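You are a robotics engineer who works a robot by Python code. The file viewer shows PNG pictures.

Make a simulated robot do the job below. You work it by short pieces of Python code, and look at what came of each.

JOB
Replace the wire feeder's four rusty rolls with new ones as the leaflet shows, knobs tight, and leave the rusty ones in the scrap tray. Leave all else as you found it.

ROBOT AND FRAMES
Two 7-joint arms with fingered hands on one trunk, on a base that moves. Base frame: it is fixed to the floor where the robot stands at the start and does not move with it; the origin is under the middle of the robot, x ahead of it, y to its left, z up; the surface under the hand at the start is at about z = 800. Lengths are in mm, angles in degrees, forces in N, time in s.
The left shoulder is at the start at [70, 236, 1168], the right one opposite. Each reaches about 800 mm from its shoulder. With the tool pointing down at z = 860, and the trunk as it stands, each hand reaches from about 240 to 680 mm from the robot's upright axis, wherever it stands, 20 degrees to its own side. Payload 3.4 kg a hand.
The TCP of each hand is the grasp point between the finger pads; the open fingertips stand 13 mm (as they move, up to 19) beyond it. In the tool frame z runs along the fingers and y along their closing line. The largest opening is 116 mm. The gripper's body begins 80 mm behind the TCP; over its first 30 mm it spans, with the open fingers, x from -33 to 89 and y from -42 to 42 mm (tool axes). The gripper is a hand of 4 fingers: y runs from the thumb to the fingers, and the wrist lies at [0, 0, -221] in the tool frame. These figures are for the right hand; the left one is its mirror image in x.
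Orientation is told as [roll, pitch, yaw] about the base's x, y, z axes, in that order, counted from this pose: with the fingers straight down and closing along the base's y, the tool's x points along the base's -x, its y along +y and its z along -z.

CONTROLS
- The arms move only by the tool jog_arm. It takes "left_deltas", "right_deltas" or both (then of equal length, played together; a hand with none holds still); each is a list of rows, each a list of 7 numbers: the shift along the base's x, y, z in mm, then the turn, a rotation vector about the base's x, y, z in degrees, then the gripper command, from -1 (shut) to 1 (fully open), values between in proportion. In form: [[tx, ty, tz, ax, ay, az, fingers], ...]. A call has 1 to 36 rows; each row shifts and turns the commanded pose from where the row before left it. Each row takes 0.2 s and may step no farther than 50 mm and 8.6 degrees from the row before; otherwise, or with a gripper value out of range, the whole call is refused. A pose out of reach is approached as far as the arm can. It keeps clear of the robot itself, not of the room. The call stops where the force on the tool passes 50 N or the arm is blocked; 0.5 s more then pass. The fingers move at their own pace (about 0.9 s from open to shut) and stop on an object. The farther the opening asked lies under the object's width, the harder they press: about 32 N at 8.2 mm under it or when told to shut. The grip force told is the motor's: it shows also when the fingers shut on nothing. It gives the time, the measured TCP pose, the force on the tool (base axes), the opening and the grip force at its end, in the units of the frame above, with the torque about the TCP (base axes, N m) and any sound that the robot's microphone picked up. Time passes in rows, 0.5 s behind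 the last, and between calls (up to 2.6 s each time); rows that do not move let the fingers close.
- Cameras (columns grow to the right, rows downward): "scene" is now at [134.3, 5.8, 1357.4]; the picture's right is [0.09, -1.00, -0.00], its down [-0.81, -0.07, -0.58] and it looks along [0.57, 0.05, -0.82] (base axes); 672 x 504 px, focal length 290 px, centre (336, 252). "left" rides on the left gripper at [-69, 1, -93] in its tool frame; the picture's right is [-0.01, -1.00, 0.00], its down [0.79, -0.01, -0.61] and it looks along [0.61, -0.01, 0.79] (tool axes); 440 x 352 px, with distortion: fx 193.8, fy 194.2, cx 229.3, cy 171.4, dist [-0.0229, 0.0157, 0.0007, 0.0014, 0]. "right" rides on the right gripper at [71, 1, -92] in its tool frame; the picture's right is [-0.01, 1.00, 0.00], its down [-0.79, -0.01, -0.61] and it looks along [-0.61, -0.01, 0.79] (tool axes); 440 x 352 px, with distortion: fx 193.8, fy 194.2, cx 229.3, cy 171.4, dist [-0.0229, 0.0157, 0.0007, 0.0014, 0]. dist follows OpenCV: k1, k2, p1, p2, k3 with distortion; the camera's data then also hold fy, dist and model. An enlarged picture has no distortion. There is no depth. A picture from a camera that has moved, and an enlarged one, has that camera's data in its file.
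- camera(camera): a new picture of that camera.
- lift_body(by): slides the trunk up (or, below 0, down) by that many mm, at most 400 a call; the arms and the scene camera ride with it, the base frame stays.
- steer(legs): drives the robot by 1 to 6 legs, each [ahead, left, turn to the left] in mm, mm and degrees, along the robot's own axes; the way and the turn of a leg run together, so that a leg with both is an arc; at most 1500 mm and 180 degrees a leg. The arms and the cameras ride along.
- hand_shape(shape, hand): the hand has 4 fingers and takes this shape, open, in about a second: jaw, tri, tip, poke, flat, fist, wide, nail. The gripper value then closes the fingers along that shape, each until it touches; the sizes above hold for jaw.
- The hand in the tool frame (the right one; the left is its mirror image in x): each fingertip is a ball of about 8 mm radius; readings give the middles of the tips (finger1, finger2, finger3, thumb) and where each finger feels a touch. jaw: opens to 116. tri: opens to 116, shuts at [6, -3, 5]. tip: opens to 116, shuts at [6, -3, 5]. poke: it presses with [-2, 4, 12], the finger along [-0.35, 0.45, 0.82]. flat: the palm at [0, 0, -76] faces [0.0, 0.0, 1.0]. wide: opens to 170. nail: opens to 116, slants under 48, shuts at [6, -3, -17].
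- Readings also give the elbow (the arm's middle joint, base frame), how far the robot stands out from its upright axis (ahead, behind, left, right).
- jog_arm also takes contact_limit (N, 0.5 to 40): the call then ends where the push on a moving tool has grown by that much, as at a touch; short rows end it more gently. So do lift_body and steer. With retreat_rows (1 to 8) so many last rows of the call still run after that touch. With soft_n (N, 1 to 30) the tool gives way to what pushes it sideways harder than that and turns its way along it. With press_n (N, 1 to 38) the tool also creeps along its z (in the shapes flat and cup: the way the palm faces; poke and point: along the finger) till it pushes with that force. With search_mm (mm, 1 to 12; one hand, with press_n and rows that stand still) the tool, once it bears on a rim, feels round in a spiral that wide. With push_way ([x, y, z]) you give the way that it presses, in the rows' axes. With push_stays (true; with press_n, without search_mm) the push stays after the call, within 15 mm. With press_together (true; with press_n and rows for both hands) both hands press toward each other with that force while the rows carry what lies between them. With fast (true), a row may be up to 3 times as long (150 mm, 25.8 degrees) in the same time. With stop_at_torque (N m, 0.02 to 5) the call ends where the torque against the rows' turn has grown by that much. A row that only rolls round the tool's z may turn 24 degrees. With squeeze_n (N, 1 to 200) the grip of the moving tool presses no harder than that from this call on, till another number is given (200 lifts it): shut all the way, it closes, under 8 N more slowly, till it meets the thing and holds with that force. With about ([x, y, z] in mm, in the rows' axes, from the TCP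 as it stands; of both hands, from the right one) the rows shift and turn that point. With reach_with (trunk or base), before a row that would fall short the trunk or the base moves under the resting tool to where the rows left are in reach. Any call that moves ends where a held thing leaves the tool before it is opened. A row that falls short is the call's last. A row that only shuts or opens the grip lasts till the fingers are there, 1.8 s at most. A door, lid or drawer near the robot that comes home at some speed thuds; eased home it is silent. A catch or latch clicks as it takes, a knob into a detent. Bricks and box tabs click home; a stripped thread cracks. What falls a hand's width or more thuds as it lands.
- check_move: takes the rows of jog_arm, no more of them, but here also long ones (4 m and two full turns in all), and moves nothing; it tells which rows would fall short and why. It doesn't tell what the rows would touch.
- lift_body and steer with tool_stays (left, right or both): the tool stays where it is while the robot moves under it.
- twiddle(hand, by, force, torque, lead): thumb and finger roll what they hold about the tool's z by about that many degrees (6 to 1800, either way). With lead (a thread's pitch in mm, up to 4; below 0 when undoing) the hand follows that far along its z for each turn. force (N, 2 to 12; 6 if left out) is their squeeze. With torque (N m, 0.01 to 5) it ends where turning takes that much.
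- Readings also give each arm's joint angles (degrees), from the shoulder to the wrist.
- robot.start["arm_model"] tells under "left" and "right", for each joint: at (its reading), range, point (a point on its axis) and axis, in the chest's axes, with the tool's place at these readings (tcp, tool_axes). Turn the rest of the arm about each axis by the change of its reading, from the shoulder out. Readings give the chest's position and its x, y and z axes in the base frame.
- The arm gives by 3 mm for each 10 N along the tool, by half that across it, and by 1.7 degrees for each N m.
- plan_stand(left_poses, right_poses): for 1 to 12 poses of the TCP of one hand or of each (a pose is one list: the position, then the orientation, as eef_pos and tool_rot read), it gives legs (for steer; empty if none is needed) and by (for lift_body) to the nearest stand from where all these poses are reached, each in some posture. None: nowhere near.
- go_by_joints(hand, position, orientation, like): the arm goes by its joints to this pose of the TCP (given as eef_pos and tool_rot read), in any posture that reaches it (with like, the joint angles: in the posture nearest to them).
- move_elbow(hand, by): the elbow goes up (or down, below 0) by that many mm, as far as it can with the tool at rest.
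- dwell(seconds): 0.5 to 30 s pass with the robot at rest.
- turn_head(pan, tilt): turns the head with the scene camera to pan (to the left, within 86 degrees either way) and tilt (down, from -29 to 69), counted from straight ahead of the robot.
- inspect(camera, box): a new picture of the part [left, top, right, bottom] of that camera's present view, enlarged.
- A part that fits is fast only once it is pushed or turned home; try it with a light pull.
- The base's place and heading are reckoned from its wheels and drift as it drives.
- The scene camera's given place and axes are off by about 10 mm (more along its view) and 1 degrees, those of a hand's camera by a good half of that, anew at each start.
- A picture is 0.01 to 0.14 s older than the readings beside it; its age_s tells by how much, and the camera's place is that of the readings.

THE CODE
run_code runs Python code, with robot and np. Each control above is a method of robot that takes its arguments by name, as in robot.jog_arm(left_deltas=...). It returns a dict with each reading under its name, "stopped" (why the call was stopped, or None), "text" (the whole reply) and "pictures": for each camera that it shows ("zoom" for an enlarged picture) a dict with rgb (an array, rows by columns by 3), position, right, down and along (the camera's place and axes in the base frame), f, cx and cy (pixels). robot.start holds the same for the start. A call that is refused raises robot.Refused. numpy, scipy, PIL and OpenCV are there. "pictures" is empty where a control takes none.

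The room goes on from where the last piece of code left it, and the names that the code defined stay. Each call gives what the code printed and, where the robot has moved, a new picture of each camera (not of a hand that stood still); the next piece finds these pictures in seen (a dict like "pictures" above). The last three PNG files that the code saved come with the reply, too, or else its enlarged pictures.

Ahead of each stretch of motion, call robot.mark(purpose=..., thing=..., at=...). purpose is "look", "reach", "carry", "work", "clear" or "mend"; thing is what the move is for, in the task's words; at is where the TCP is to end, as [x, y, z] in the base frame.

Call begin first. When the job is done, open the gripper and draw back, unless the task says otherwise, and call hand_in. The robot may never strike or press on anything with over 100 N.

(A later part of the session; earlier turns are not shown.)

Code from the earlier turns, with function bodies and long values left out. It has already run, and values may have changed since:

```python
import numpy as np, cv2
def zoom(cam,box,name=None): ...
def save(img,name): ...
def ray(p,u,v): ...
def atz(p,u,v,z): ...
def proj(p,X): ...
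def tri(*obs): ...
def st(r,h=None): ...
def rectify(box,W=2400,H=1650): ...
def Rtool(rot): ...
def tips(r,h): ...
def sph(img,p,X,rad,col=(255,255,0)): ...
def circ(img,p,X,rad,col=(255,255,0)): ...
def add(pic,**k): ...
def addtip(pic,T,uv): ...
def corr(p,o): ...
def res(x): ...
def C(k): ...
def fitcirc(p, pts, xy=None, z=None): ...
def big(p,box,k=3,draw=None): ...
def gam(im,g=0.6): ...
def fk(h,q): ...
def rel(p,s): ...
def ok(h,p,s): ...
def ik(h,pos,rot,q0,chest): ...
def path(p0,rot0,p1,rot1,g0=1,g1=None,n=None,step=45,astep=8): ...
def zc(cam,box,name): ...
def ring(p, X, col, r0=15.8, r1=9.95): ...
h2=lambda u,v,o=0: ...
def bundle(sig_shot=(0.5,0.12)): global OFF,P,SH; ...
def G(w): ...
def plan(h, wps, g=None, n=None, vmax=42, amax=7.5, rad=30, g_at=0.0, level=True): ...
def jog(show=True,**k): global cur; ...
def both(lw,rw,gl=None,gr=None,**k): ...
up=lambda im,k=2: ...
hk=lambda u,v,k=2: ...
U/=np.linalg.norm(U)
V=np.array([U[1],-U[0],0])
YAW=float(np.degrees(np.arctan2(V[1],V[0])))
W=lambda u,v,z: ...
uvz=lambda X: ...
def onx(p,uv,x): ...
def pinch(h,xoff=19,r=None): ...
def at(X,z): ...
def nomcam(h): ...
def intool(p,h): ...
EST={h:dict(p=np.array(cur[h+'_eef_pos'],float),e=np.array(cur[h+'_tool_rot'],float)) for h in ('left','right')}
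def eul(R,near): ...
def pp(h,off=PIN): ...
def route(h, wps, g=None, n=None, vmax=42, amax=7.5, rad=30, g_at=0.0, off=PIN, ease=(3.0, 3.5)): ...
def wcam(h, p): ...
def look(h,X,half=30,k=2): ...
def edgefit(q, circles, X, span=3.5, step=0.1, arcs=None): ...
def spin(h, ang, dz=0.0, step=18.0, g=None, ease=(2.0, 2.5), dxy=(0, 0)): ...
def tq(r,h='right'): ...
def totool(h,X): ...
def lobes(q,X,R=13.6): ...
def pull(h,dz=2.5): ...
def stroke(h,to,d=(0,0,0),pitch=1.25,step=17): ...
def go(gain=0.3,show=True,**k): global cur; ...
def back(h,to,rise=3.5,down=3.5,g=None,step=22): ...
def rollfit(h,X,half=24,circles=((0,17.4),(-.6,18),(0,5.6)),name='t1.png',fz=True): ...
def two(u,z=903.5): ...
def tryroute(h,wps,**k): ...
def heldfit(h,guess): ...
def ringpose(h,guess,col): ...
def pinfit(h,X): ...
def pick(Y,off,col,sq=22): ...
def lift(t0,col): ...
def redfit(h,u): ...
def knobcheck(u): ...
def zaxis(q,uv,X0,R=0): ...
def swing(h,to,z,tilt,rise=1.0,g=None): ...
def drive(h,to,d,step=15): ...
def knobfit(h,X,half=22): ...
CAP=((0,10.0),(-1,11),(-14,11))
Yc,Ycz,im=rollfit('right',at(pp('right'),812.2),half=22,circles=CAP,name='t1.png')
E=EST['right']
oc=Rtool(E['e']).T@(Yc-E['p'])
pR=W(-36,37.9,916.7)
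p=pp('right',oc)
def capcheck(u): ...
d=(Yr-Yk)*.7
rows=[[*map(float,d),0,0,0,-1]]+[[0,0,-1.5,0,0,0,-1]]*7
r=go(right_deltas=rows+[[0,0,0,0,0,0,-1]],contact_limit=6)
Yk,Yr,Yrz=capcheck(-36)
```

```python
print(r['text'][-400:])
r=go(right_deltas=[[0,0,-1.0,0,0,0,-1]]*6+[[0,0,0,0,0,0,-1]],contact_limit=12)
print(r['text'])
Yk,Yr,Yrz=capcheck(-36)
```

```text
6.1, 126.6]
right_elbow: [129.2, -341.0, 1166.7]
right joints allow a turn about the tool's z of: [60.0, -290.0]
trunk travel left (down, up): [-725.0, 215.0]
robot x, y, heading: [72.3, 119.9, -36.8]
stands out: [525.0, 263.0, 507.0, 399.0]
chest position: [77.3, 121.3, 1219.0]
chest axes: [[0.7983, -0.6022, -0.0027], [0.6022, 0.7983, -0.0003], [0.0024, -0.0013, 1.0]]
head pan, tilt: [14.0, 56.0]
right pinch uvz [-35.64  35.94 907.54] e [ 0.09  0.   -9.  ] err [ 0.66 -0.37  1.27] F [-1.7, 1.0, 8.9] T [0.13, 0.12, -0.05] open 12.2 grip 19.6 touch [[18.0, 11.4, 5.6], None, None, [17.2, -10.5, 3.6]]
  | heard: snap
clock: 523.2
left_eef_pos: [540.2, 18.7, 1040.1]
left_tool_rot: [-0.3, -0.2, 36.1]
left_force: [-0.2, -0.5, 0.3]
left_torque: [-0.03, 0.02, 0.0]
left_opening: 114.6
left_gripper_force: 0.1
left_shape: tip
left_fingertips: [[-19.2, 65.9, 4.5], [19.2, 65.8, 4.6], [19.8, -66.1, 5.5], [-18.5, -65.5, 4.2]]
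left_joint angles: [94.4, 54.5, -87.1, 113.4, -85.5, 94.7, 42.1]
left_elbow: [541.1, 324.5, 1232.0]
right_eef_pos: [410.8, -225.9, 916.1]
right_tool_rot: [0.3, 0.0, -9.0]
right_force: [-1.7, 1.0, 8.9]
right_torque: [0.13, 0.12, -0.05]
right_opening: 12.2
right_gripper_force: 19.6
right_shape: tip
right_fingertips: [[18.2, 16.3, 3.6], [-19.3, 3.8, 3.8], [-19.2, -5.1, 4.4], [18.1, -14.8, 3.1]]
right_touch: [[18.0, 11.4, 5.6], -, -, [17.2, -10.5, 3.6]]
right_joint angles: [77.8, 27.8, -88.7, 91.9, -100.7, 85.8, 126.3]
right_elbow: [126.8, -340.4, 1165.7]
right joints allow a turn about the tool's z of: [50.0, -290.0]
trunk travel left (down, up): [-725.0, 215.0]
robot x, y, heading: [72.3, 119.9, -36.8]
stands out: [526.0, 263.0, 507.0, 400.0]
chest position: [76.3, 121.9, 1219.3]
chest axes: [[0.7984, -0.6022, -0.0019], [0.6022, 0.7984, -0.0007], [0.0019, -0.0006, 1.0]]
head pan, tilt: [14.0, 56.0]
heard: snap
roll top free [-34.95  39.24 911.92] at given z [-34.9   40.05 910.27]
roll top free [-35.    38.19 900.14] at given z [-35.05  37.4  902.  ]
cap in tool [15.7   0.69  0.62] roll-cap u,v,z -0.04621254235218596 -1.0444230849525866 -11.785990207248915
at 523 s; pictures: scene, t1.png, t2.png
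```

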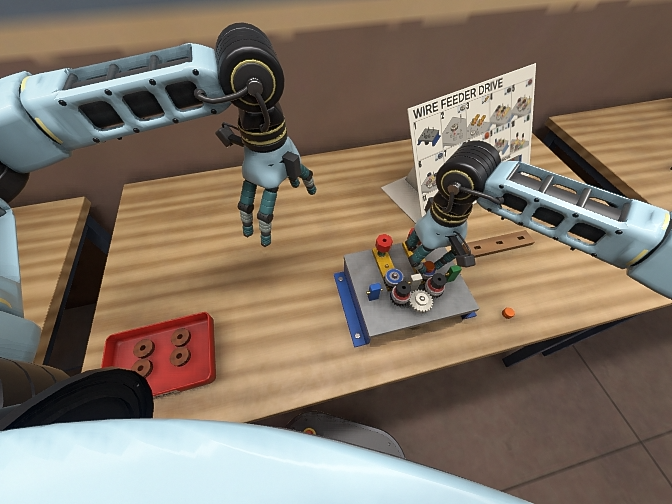

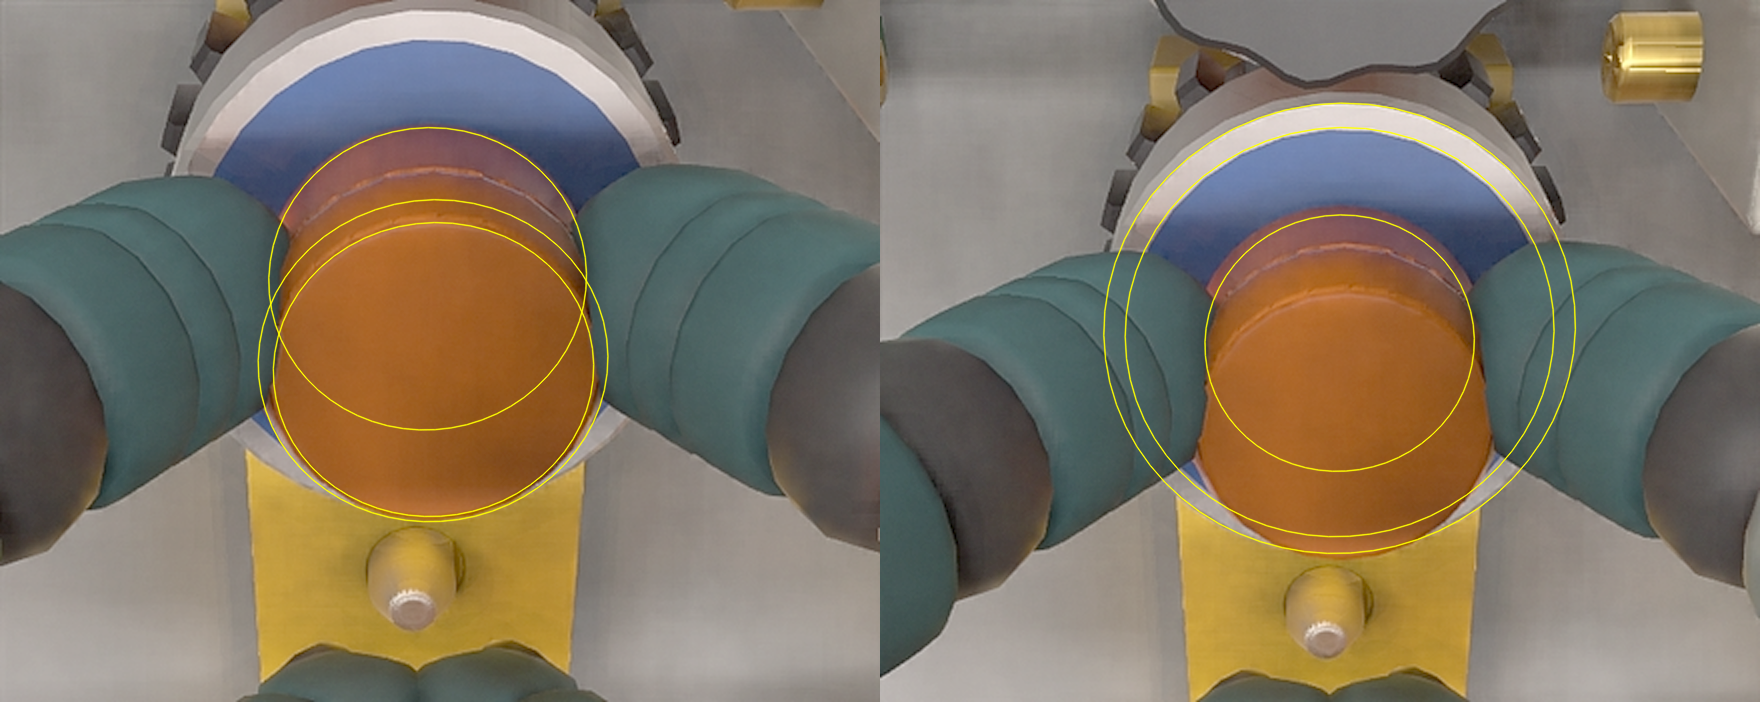

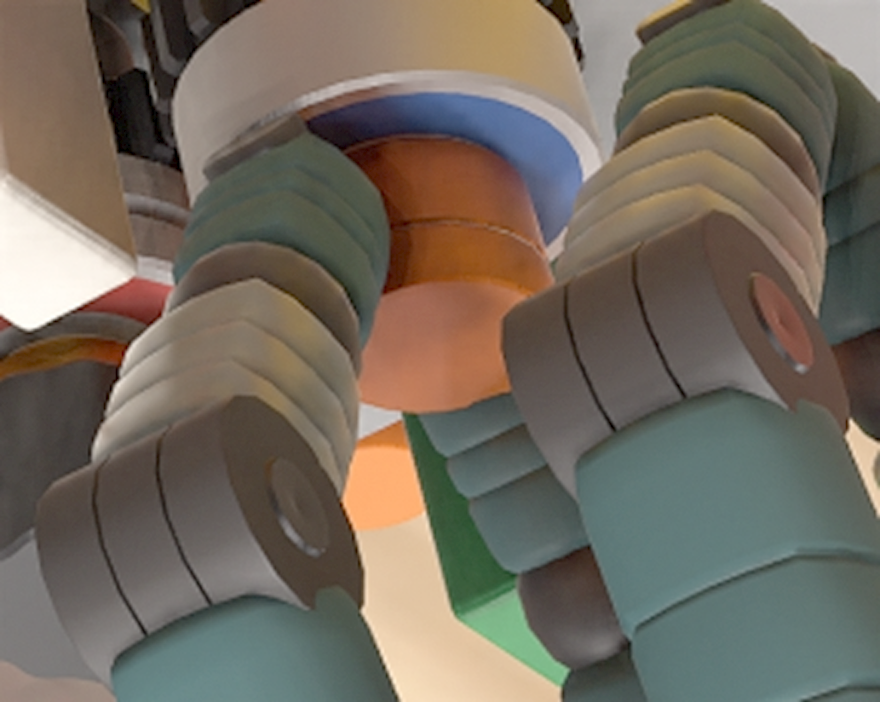

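```python
r=go(right_deltas=[[0,0,2.0,0,0,0,-1],[0,0,2.0,0,0,0,-1],[0,0,1.3,0,0,0,-1]]+[[0,0,0,0,0,0,-1]]*3,gain=0.1)
q=look('left',W(-36,37.9,918),30);save(gam(q['rgb'],.6),'t2.png')
```

```text
right pinch uvz [-35.71  35.96 912.81] e [ 0.11 -0.01 -8.99] err [ 0.1  -0.73 -0.31] F [-0.56, 2.2, -1.71] T [0.06, -0.06, -0.03] open 12.1 grip 20.0 touch [[18.5, 11.0, 3.3], None, None, [16.6, -9.8, 3.1]]
at 525 s; pictures: scene, t2.png
```

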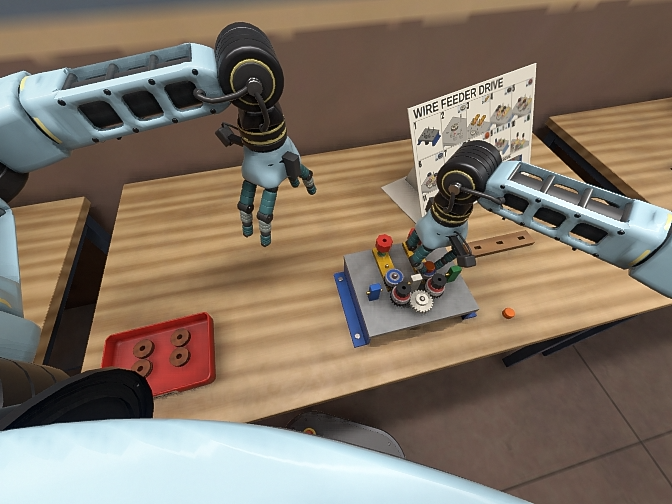

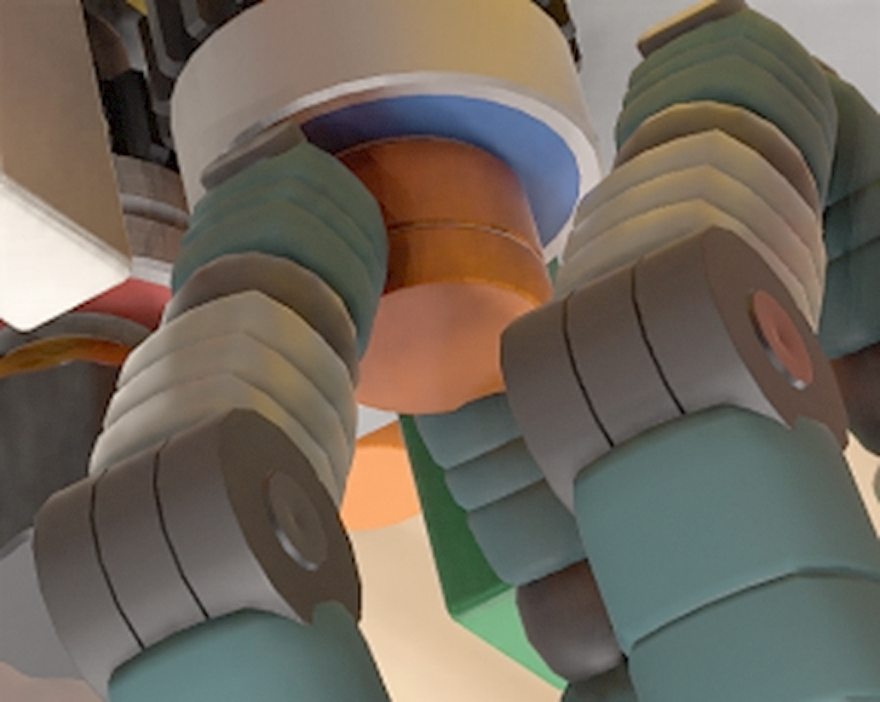

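```python
robot.mark(purpose='clear',thing='orange cap on the right pin',at=[float(x) for x in at(EST['right']['p'],965)])
g=G(32)
go(right_deltas=[[0,0,0,0,0,0,g],[0,0,.8,0,0,0,g]],show=False)
cL=W(-205.5,-66,812.2)
robot.mark(purpose='reach',thing='orange cap of the left pin',at=[float(x) for x in at(cL,815)+19*V])
p=pp('right')
rows=route('right',[(at(p,968),0,YAW),(at(cL,968),0,YAW),(at(cL,830),0,YAW)],g=g,rad=30)
r=go(right_deltas=rows+[[0,0,0,0,0,0,g]])
Yc,Ycz,im=rollfit('right',cL,half=22,circles=CAP,name='t1.png')
zc('scene',[380,235,460,315],'t')
```

```text
right pinch uvz [-205.71  -66.34  830.95] e [-0.09  0.06 -8.96] err [-1.19 -0.46  3.1 ] F [-0.5, -0.6, 0.1] T [-0.01, -0.03, 0.01] open 31.9 grip 0.0 touch None
roll top free [-208.46  -61.42  810.6 ] at given z [-208.45  -62.06  812.2 ]
at 529 s; pictures: scene, right, t1.png
```

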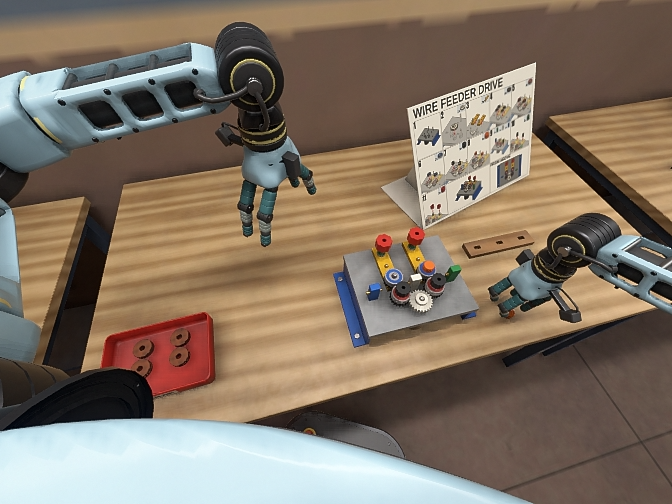

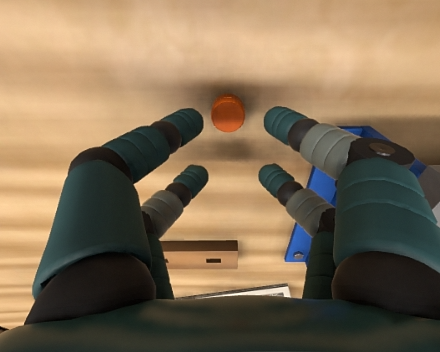

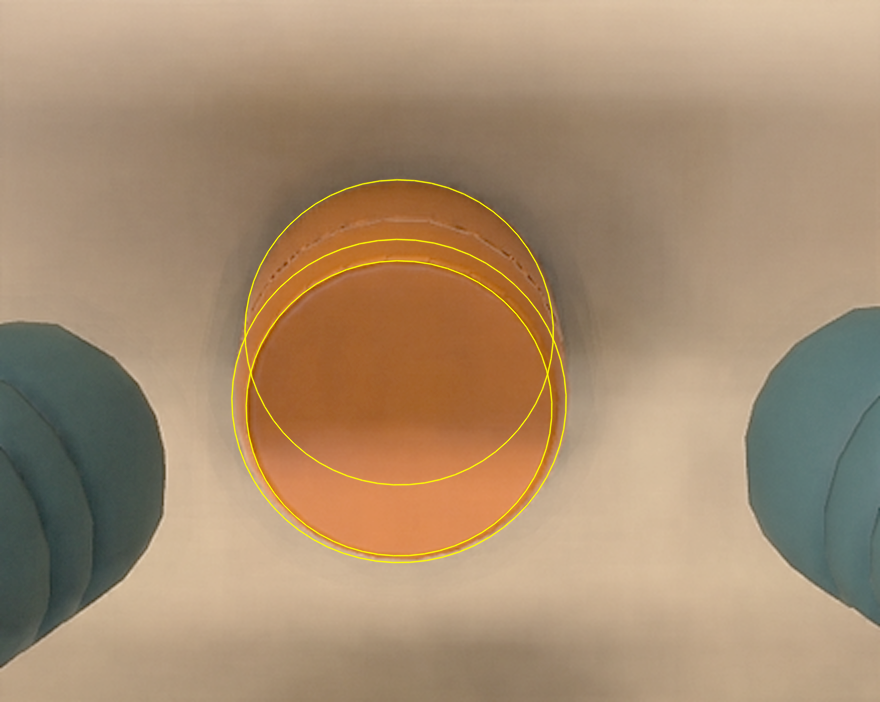

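```python
tgt=at(Yc-0.6*U-1.0*V,809.6)
rows=route('right',[(at(tgt,822),0,YAW),(tgt,0,YAW)],g=G(32),rad=6,vmax=8,ease=(1.5,2))
r=go(right_deltas=rows+[[0,0,0,0,0,0,G(32)]],contact_limit=2.5)
Yc,Ycz,im=rollfit('right',at(Yc,812),half=22,circles=CAP,name='t1.png')
print('cap-pinch',uvz(Yc)-uvz(pp('right')))
```

```text
right pinch uvz [-208.86  -62.72  809.52] e [-0.09  0.03 -8.99] err [-0.87  0.81 -0.3 ] F [-0.4, 0.7, 0.0] T [0.02, -0.01, -0.01] open 31.9 grip 0.1 touch [None, [-19.7, 25.6, 13.7], None, None]
roll top free [-208.41  -61.84  810.93] at given z [-208.43  -62.32  812.  ]
cap-pinch [0.46 0.88 1.41]
at 530 s; pictures: scene, right, t1.png
```

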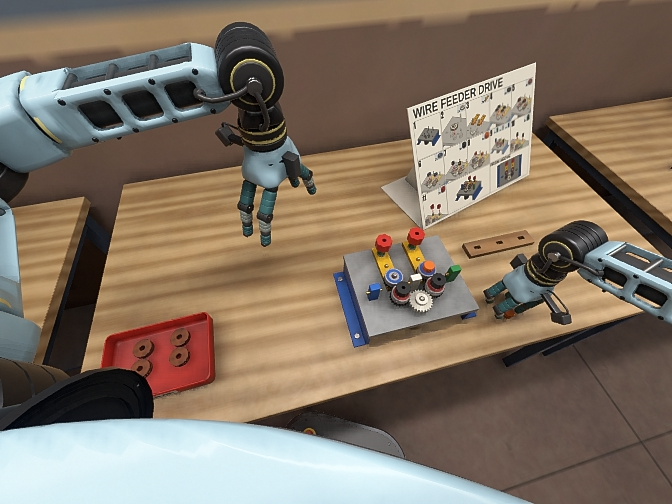

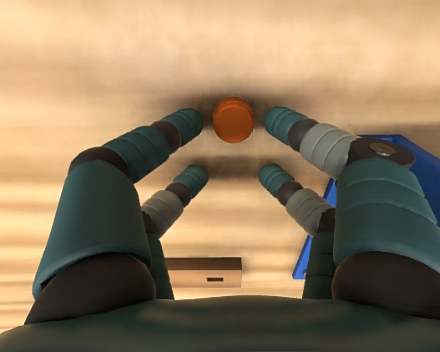

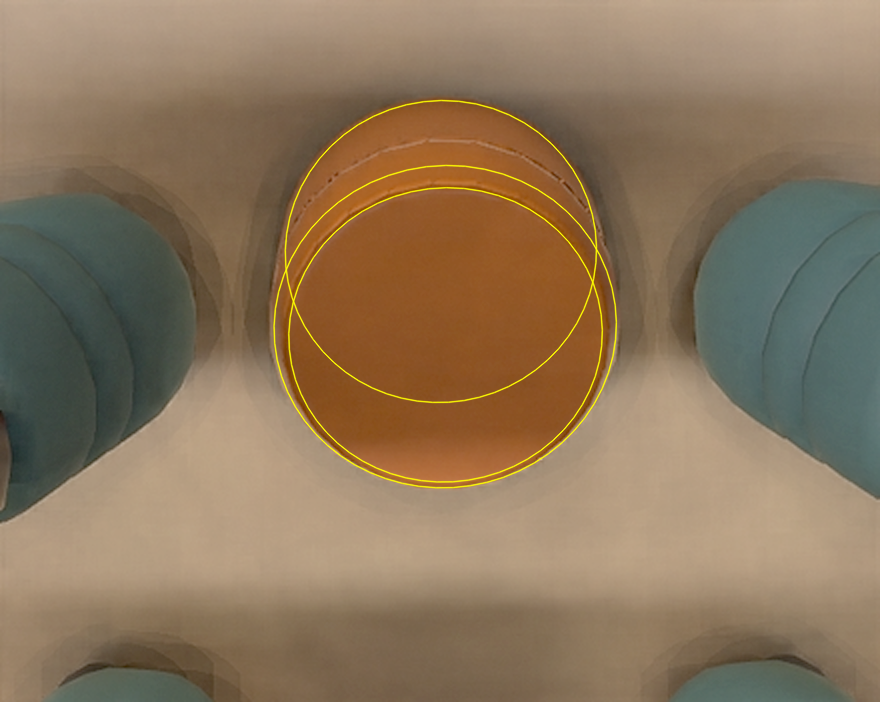

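```python
r=go(right_deltas=[[0,0,.3,0,0,0,-1]]+[[0,0,0,0,0,0,-1]]*4,squeeze_n=20)
Yc,Ycz,im=rollfit('right',at(pp('right'),812),half=22,circles=CAP,name='t3.png')
E=EST['right'];oc=Rtool(E['e']).T@(Yc-E['p']);print('cap top in tool',oc)
ok=r['right_touch'] and r['right_touch'][0] and r['right_touch'][3] and r['right_gripper_force']>6 and np.linalg.norm(oc-[17.5,.7,2])<3
if ok:
    pL=W(36,37.9,916.7)
    robot.mark(purpose='carry',thing='orange cap onto the left pressure pin',at=[float(x) for x in pL-Rtool(E['e'])@oc])
    p=pp('right',oc)
    rows=route('right',[(at(p,970),0,YAW),(at(pL,970),0,YAW),(at(pL,931),0,YAW)],off=oc,rad=26)
    r=go(right_deltas=rows+[[0,0,0,0,0,0,-1]])
    Yk,Yr,Yrz=capcheck(36)
```

```text
right pinch uvz [-208.77  -62.92  809.67] e [-0.15  0.05 -8.96] err [-0.61  0.47 -0.51] F [-0.15, 0.17, 0.49] T [-0.02, 0.04, 0.0] open 13.1 grip 20.2 touch [[19.6, 10.4, 4.2], None, None, [17.8, -11.2, 4.7]]
roll top free [-208.41  -62.46  812.72] at given z [-208.39  -62.14  812.  ]
cap top in tool [18.54  0.35  1.95]
right pinch uvz [ 35.62  38.29 927.76] e [-0.    0.   -8.96] err [ 2.79 -0.5  -0.65] F [0.5, 0.3, -1.0] T [-0.01, -0.01, -0.02] open 13.1 grip 20.4 touch [[19.0, 10.9, 3.3], None, None, [17.3, -10.6, 3.9]]
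roll top free [ 35.97  38.91 931.29] at given z [ 35.98  39.14 930.8 ]
roll top free [ 36.11  35.98 902.57] at given z [ 36.12  36.16 902.  ]
cap in tool [18.38  0.35  1.46] roll-cap u,v,z 0.13981791044628156 -2.9386295714039403 -28.72225775159791
at 536 s; pictures: scene, right, t3.png, t1.png, t2.png
```

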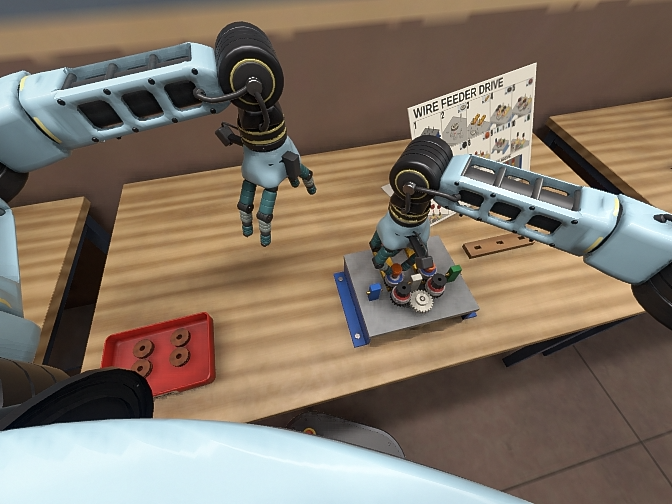

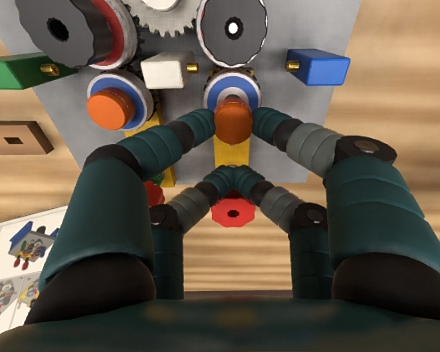

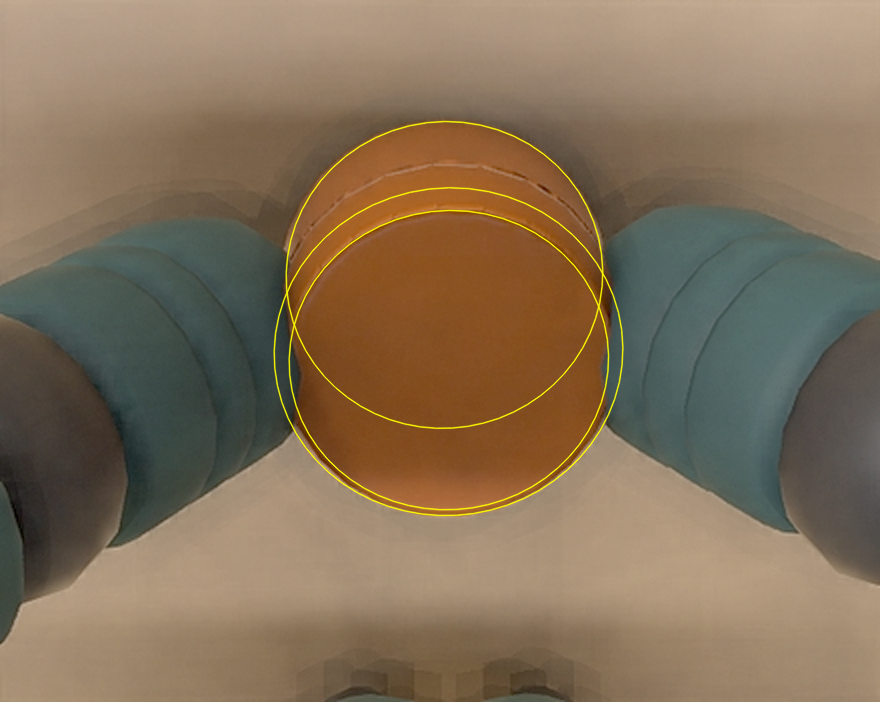

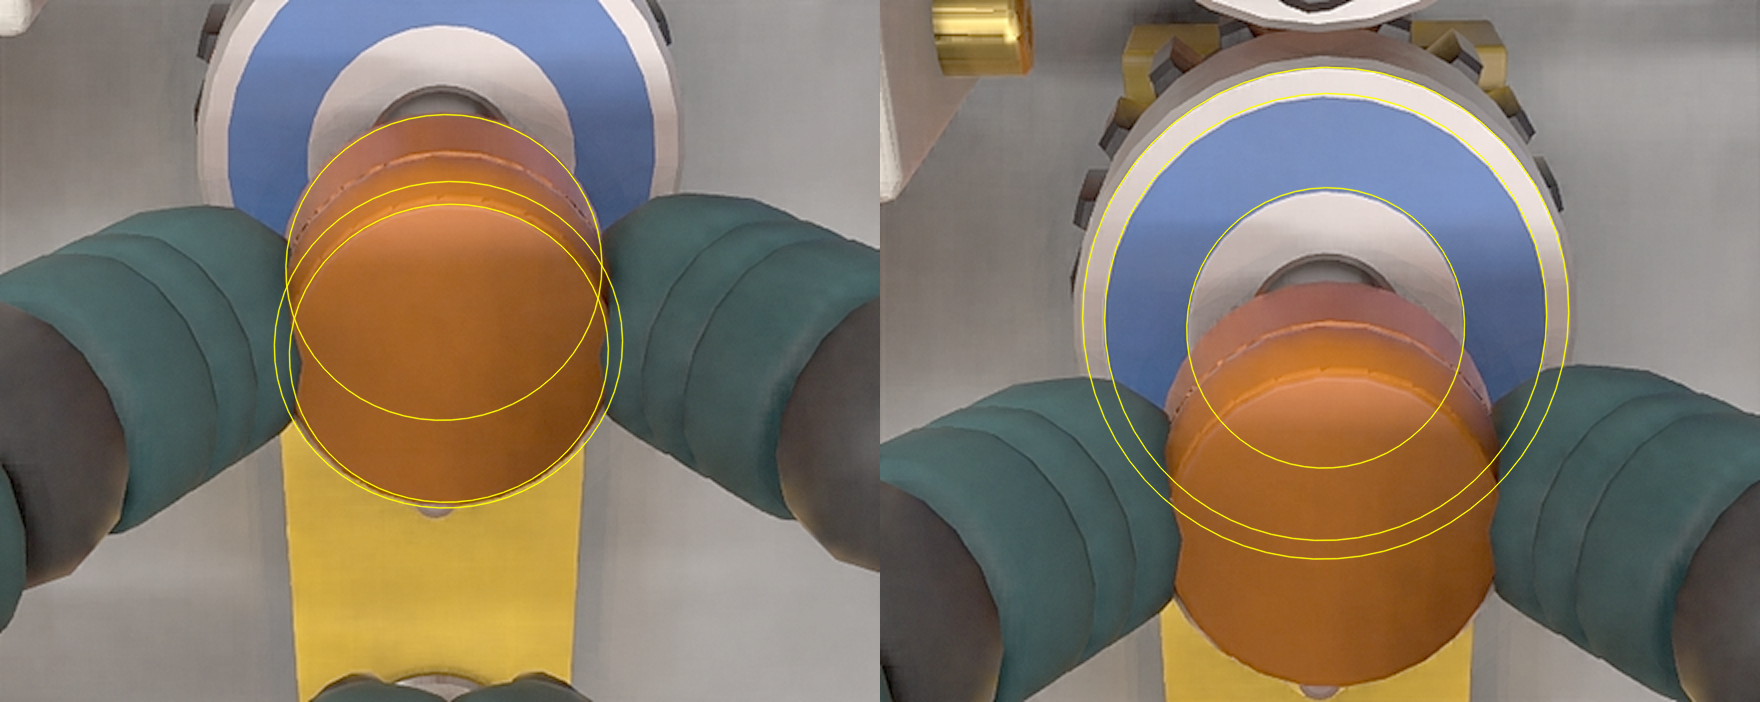

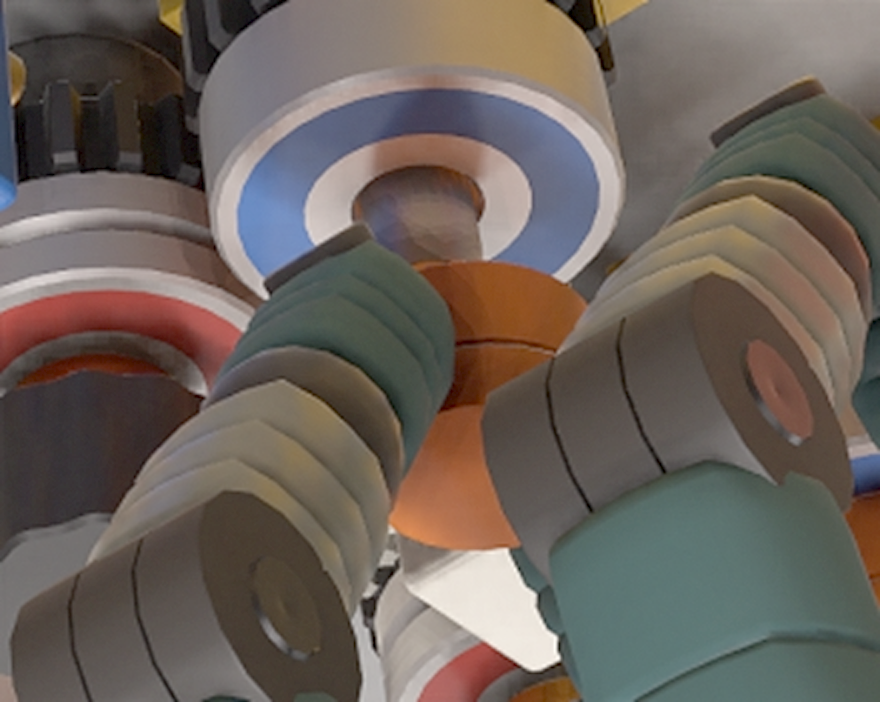

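```python
d=(Yr-Yk)*.85;d[2]=-3.5
rows=[[*map(float,d*np.array([w,w,wz])),0,0,0,-1] for w,wz in ((.65,.45),(.35,.55))]
r=go(right_deltas=rows+[[0,0,0,0,0,0,-1]],contact_limit=3)
Yk,Yr,Yrz=capcheck(36)
d=(Yr-Yk)
if np.linalg.norm(d[:2])<1.6 and not r['stopped']:
    robot.mark(purpose='work',thing='press the orange cap onto the left pin',at=[float(x) for x in EST['right']['p']-[0,0,13]])
    d=d*.6;d[2]=-1
    rows=[[*map(float,d),0,0,0,-1]]+[[0,0,-1.75,0,0,0,-1]]*6
    r=go(right_deltas=rows,contact_limit=6)
    Yk,Yr,Yrz=capcheck(36)
```

```text
right pinch uvz [ 35.68  35.95 924.27] e [-0.    0.   -8.94] err [ 0.5  -0.26  0.04] F [0.1, 0.4, 0.1] T [0.02, -0.06, -0.02] open 13.1 grip 20.2 touch [[19.9, 10.8, 4.0], None, None, [17.8, -10.8, 3.7]]
roll top free [ 36.15  36.57 927.58] at given z [ 36.16  36.69 927.32]
roll top free [ 37.08  38.33 903.28] at given z [ 37.11  38.81 902.  ]
cap in tool [18.39  0.46  1.69] roll-cap u,v,z 0.9284389485840683 1.7627109825277378 -24.304371465799818
at 536 s; pictures: scene, right, t1.png, t2.png
```

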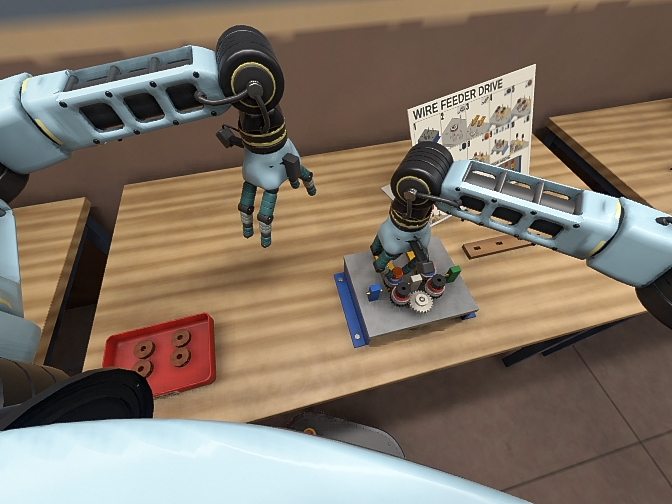

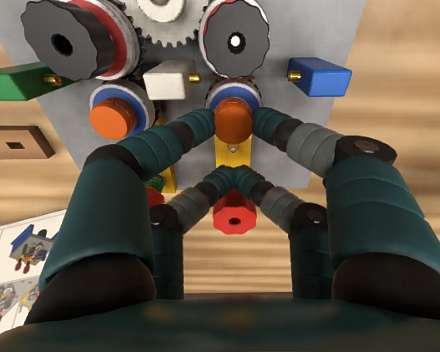

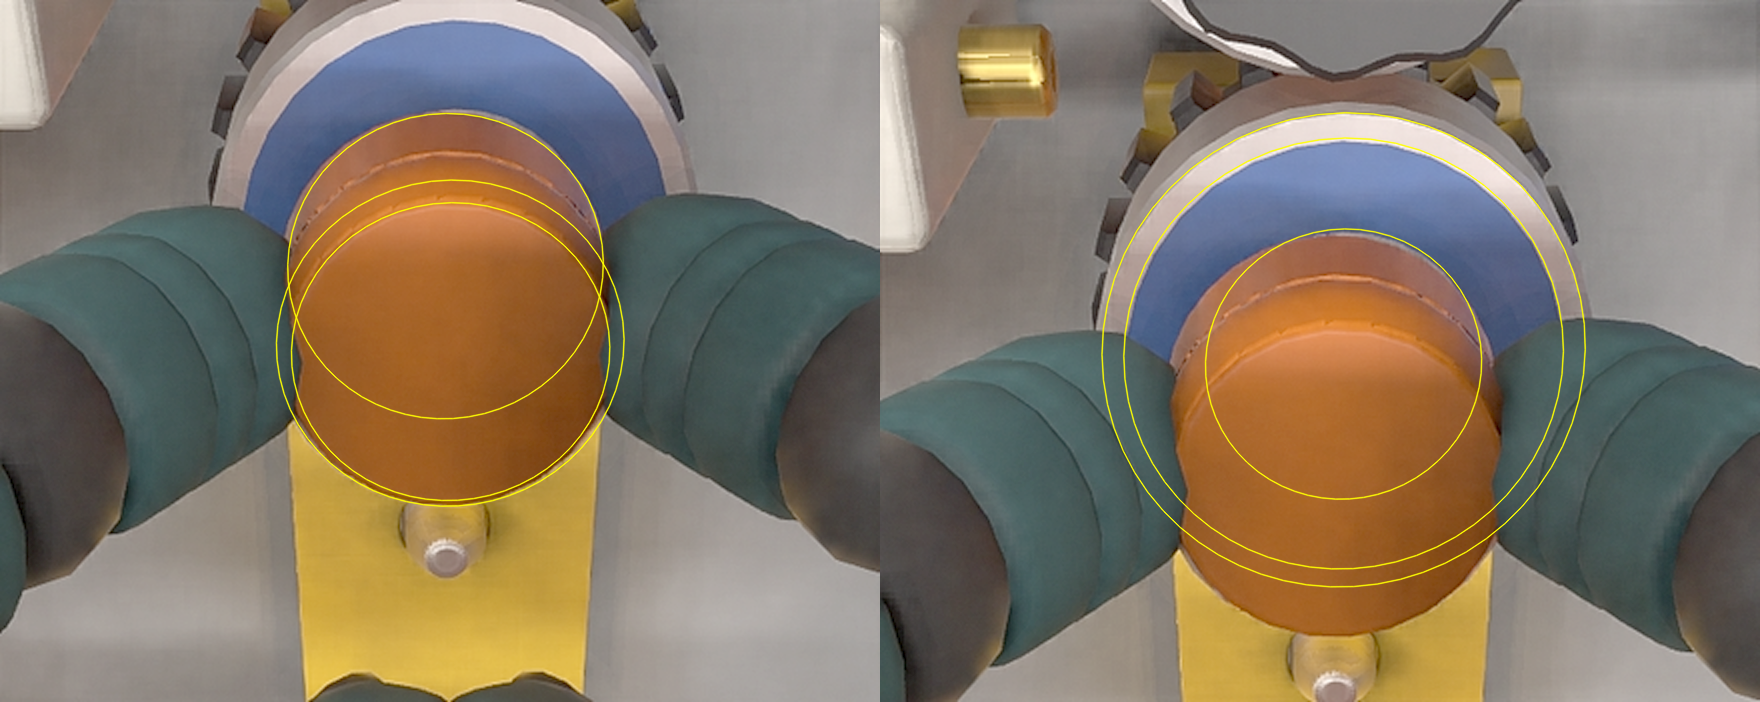

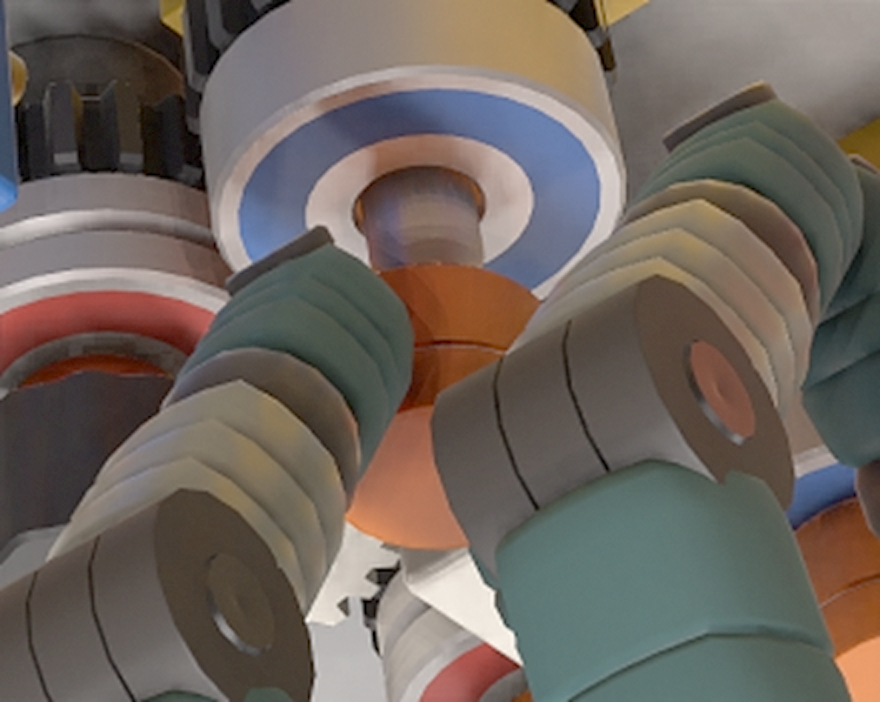

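```python
robot.mark(purpose='work',thing='press the orange cap onto the left pin',at=[float(x) for x in EST['right']['p']-[0,0,13]])
d=(Yr-Yk)*.7;d[2]=-.8
rows=[[*map(float,d),0,0,0,-1]]+[[0,0,-1.2,0,0,0,-1]]+[[0,0,-1.8,0,0,0,-1]]*5
r=go(right_deltas=rows,contact_limit=5)
Yk,Yr,Yrz=capcheck(36)
```

```text
right pinch uvz [ 36.02  37.03 913.46] e [-0.    0.   -8.93] err [-0.67 -0.93  0.63] F [2.0, -0.7, 0.5] T [-0.01, -0.03, -0.05] open 13.2 grip 20.5 touch [[17.9, 10.9, 3.8], None, None, [17.4, -11.3, 4.4]]
roll top free [ 36.56  38.61 915.78] at given z [ 36.54  38.28 916.51]
roll top free [ 36.37  38.13 903.32] at given z [ 36.4   38.67 902.  ]
cap in tool [17.42  0.53  2.67] roll-cap u,v,z -0.1905320823764035 -0.48321525369656737 -12.461146805146655
at 538 s; pictures: scene, right, t1.png, t2.png
```

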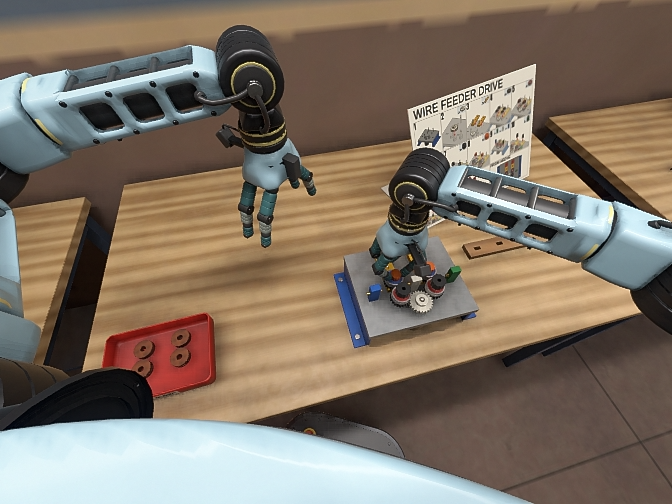

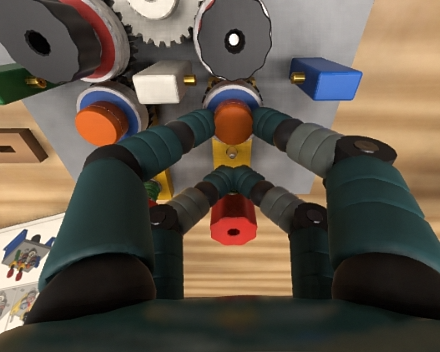

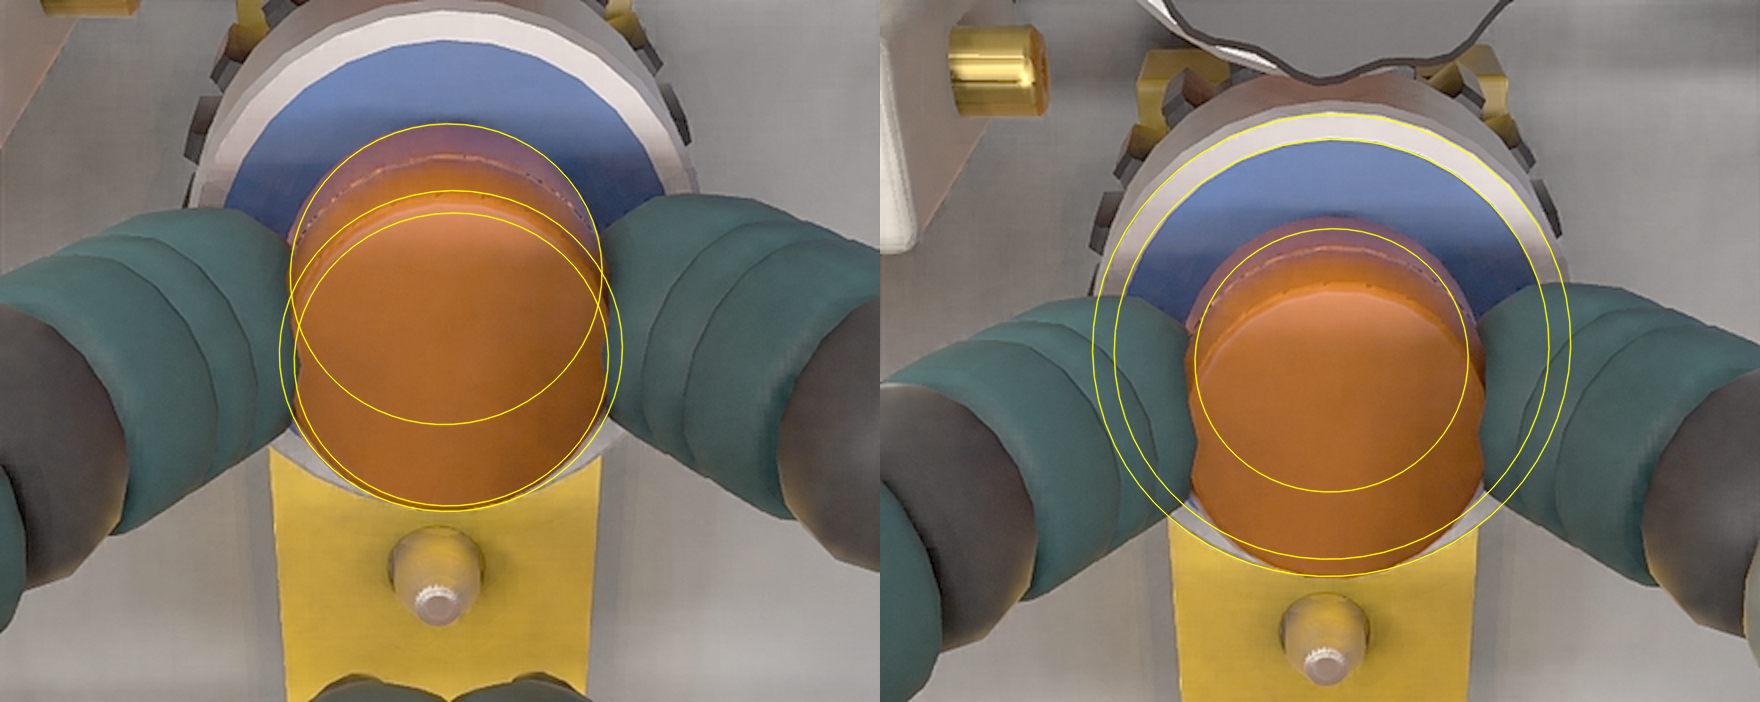

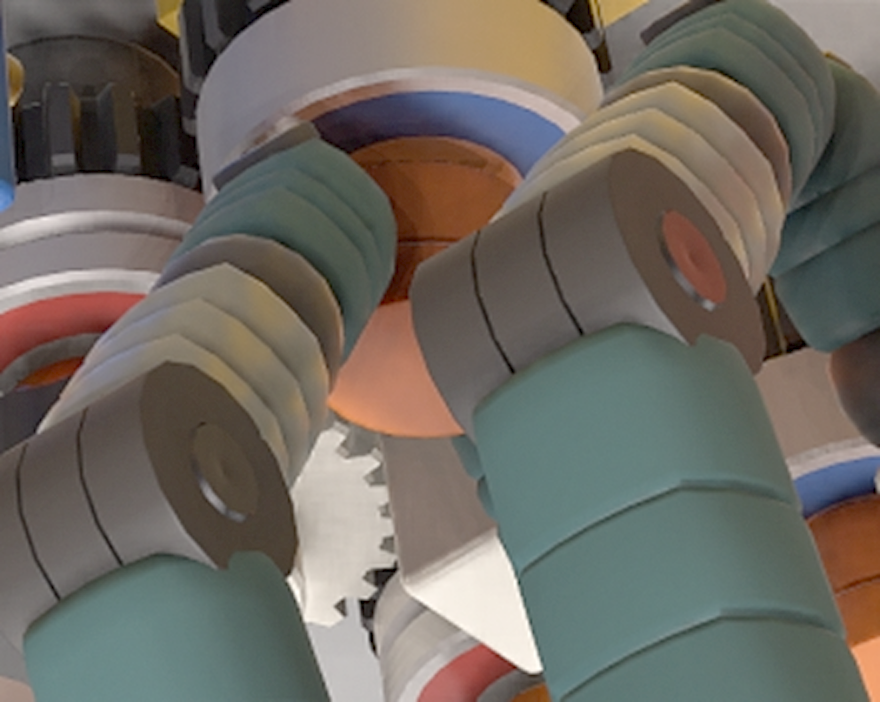

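```python
rows=[[*map(float,.5*V+.1*U+[0,0,-1]),0,0,0,-1]]*2+[[0,0,-1.0,0,0,0,-1]]*4+[[0,0,0,0,0,0,-1]]
r=go(right_deltas=rows,contact_limit=12)
Yk,Yr,Yrz=capcheck(36)
```

```text
right pinch uvz [ 36.11  37.57 909.8 ] e [-0.03  0.12 -8.95] err [-1.56 -0.16 -0.01] F [1.8, 1.1, 2.5] T [-0.04, 0.0, -0.03] open 13.1 grip 20.1 touch [[18.5, 9.6, 4.3], None, None, [17.8, -12.1, 4.0]]
  | heard: snap | stopped in row 7 (right hand): the force on the tool changed by as much as was asked; the commanded pose now lies on the row's line, as far along as the tool got
roll top free [ 36.02  37.55 915.34] at given z [ 36.07  38.7  912.84]
roll top free [ 36.42  37.79 901.66] at given z [ 36.41  37.65 902.  ]
cap in tool [19.03 -0.09 -0.54] roll-cap u,v,z 0.39717676129943347 0.2358338270081389 -13.676071107764301
at 540 s; pictures: scene, t1.png, t2.png
```

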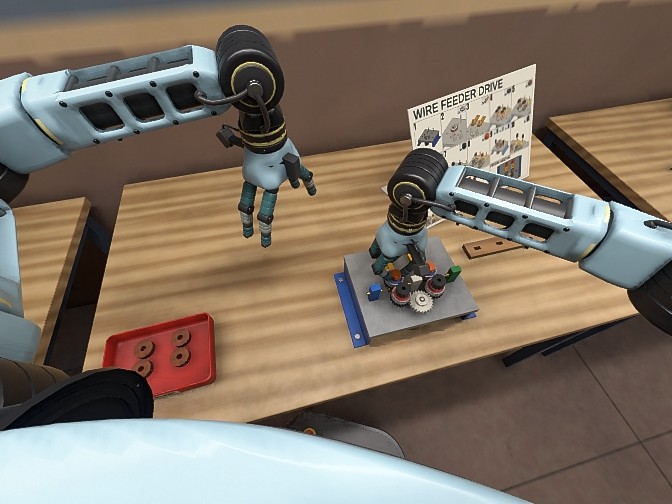

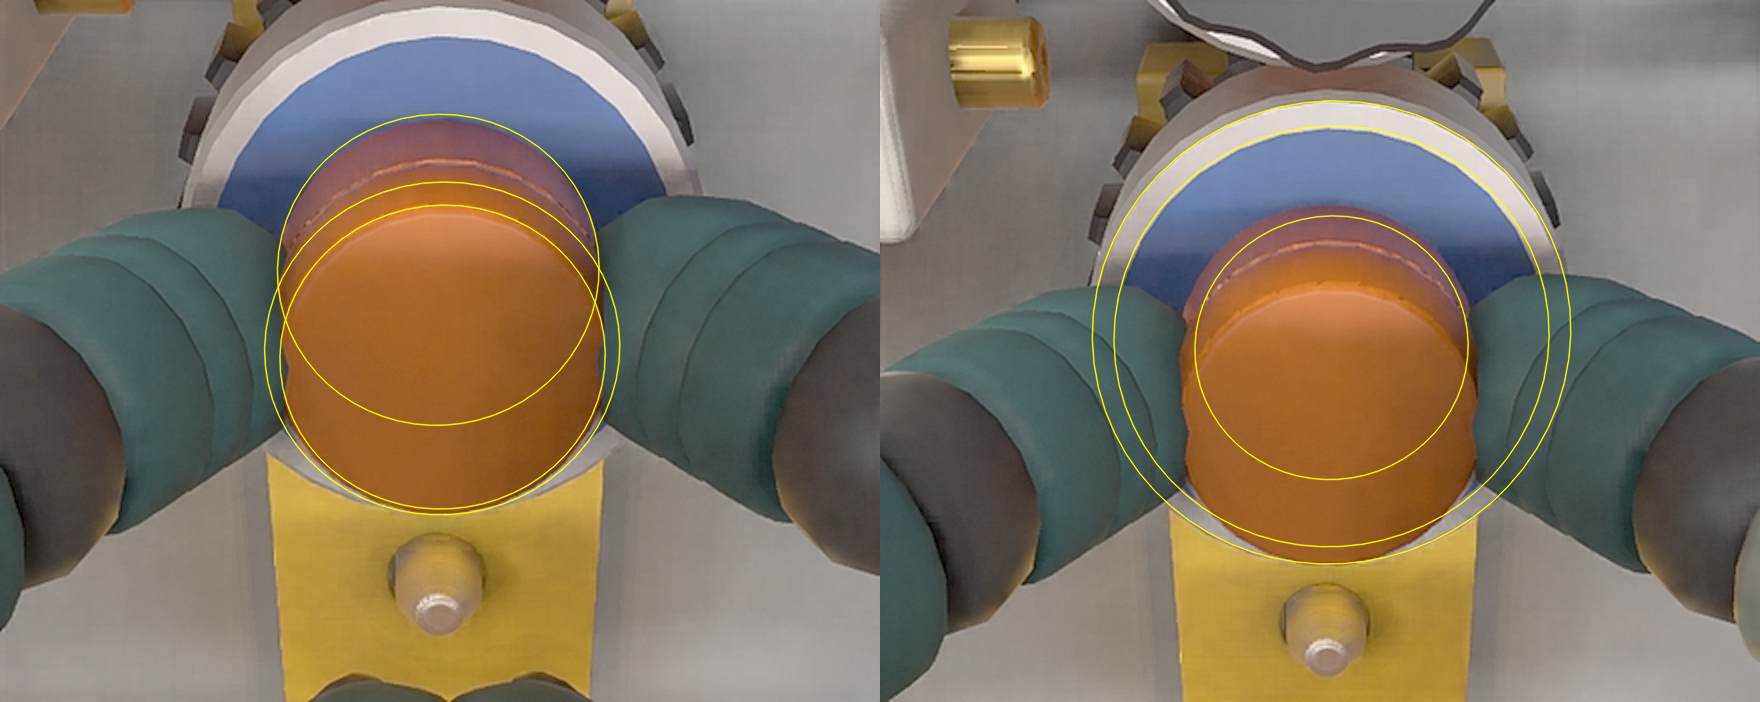

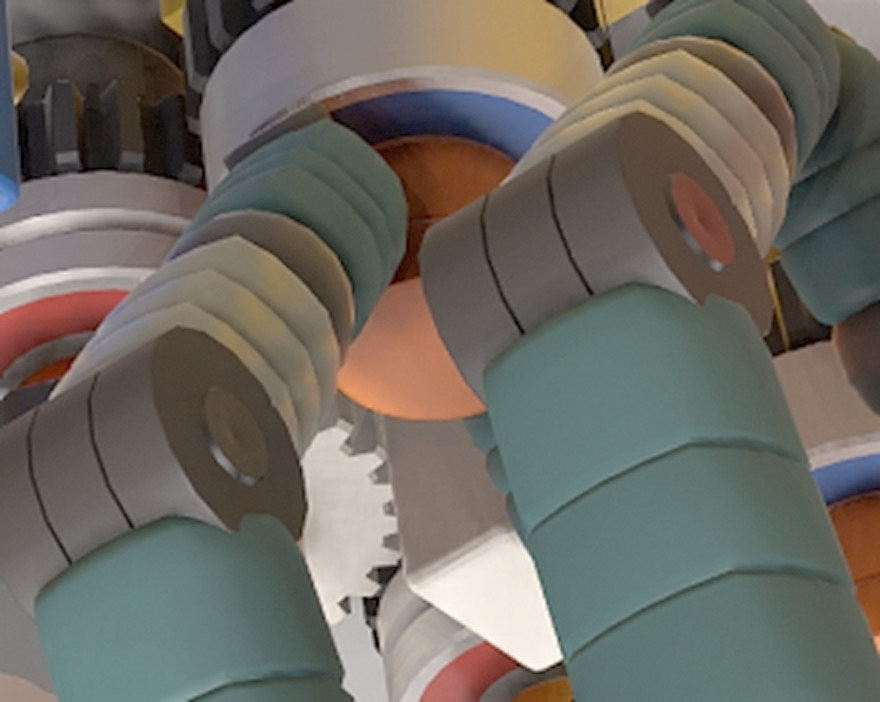

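```python
r=go(right_deltas=[[0,0,1.4,0,0,0,-1],[0,0,1.2,0,0,0,-1]]+[[0,0,0,0,0,0,-1]]*3,gain=0.1)
q=look('left',W(36,37.9,918),30);save(gam(q['rgb'],.6),'t2.png')
```

```text
right pinch uvz [ 36.2   37.62 912.56] e [-0.05  0.13 -8.94] err [0.62 0.91 1.62] F [1.44, -0.07, -2.79] T [-0.02, -0.1, 0.0] open 12.6 grip 20.2 touch [[18.6, 9.9, 4.3], None, None, [17.6, -11.2, 3.8]]
at 541 s; pictures: scene, t2.png
```

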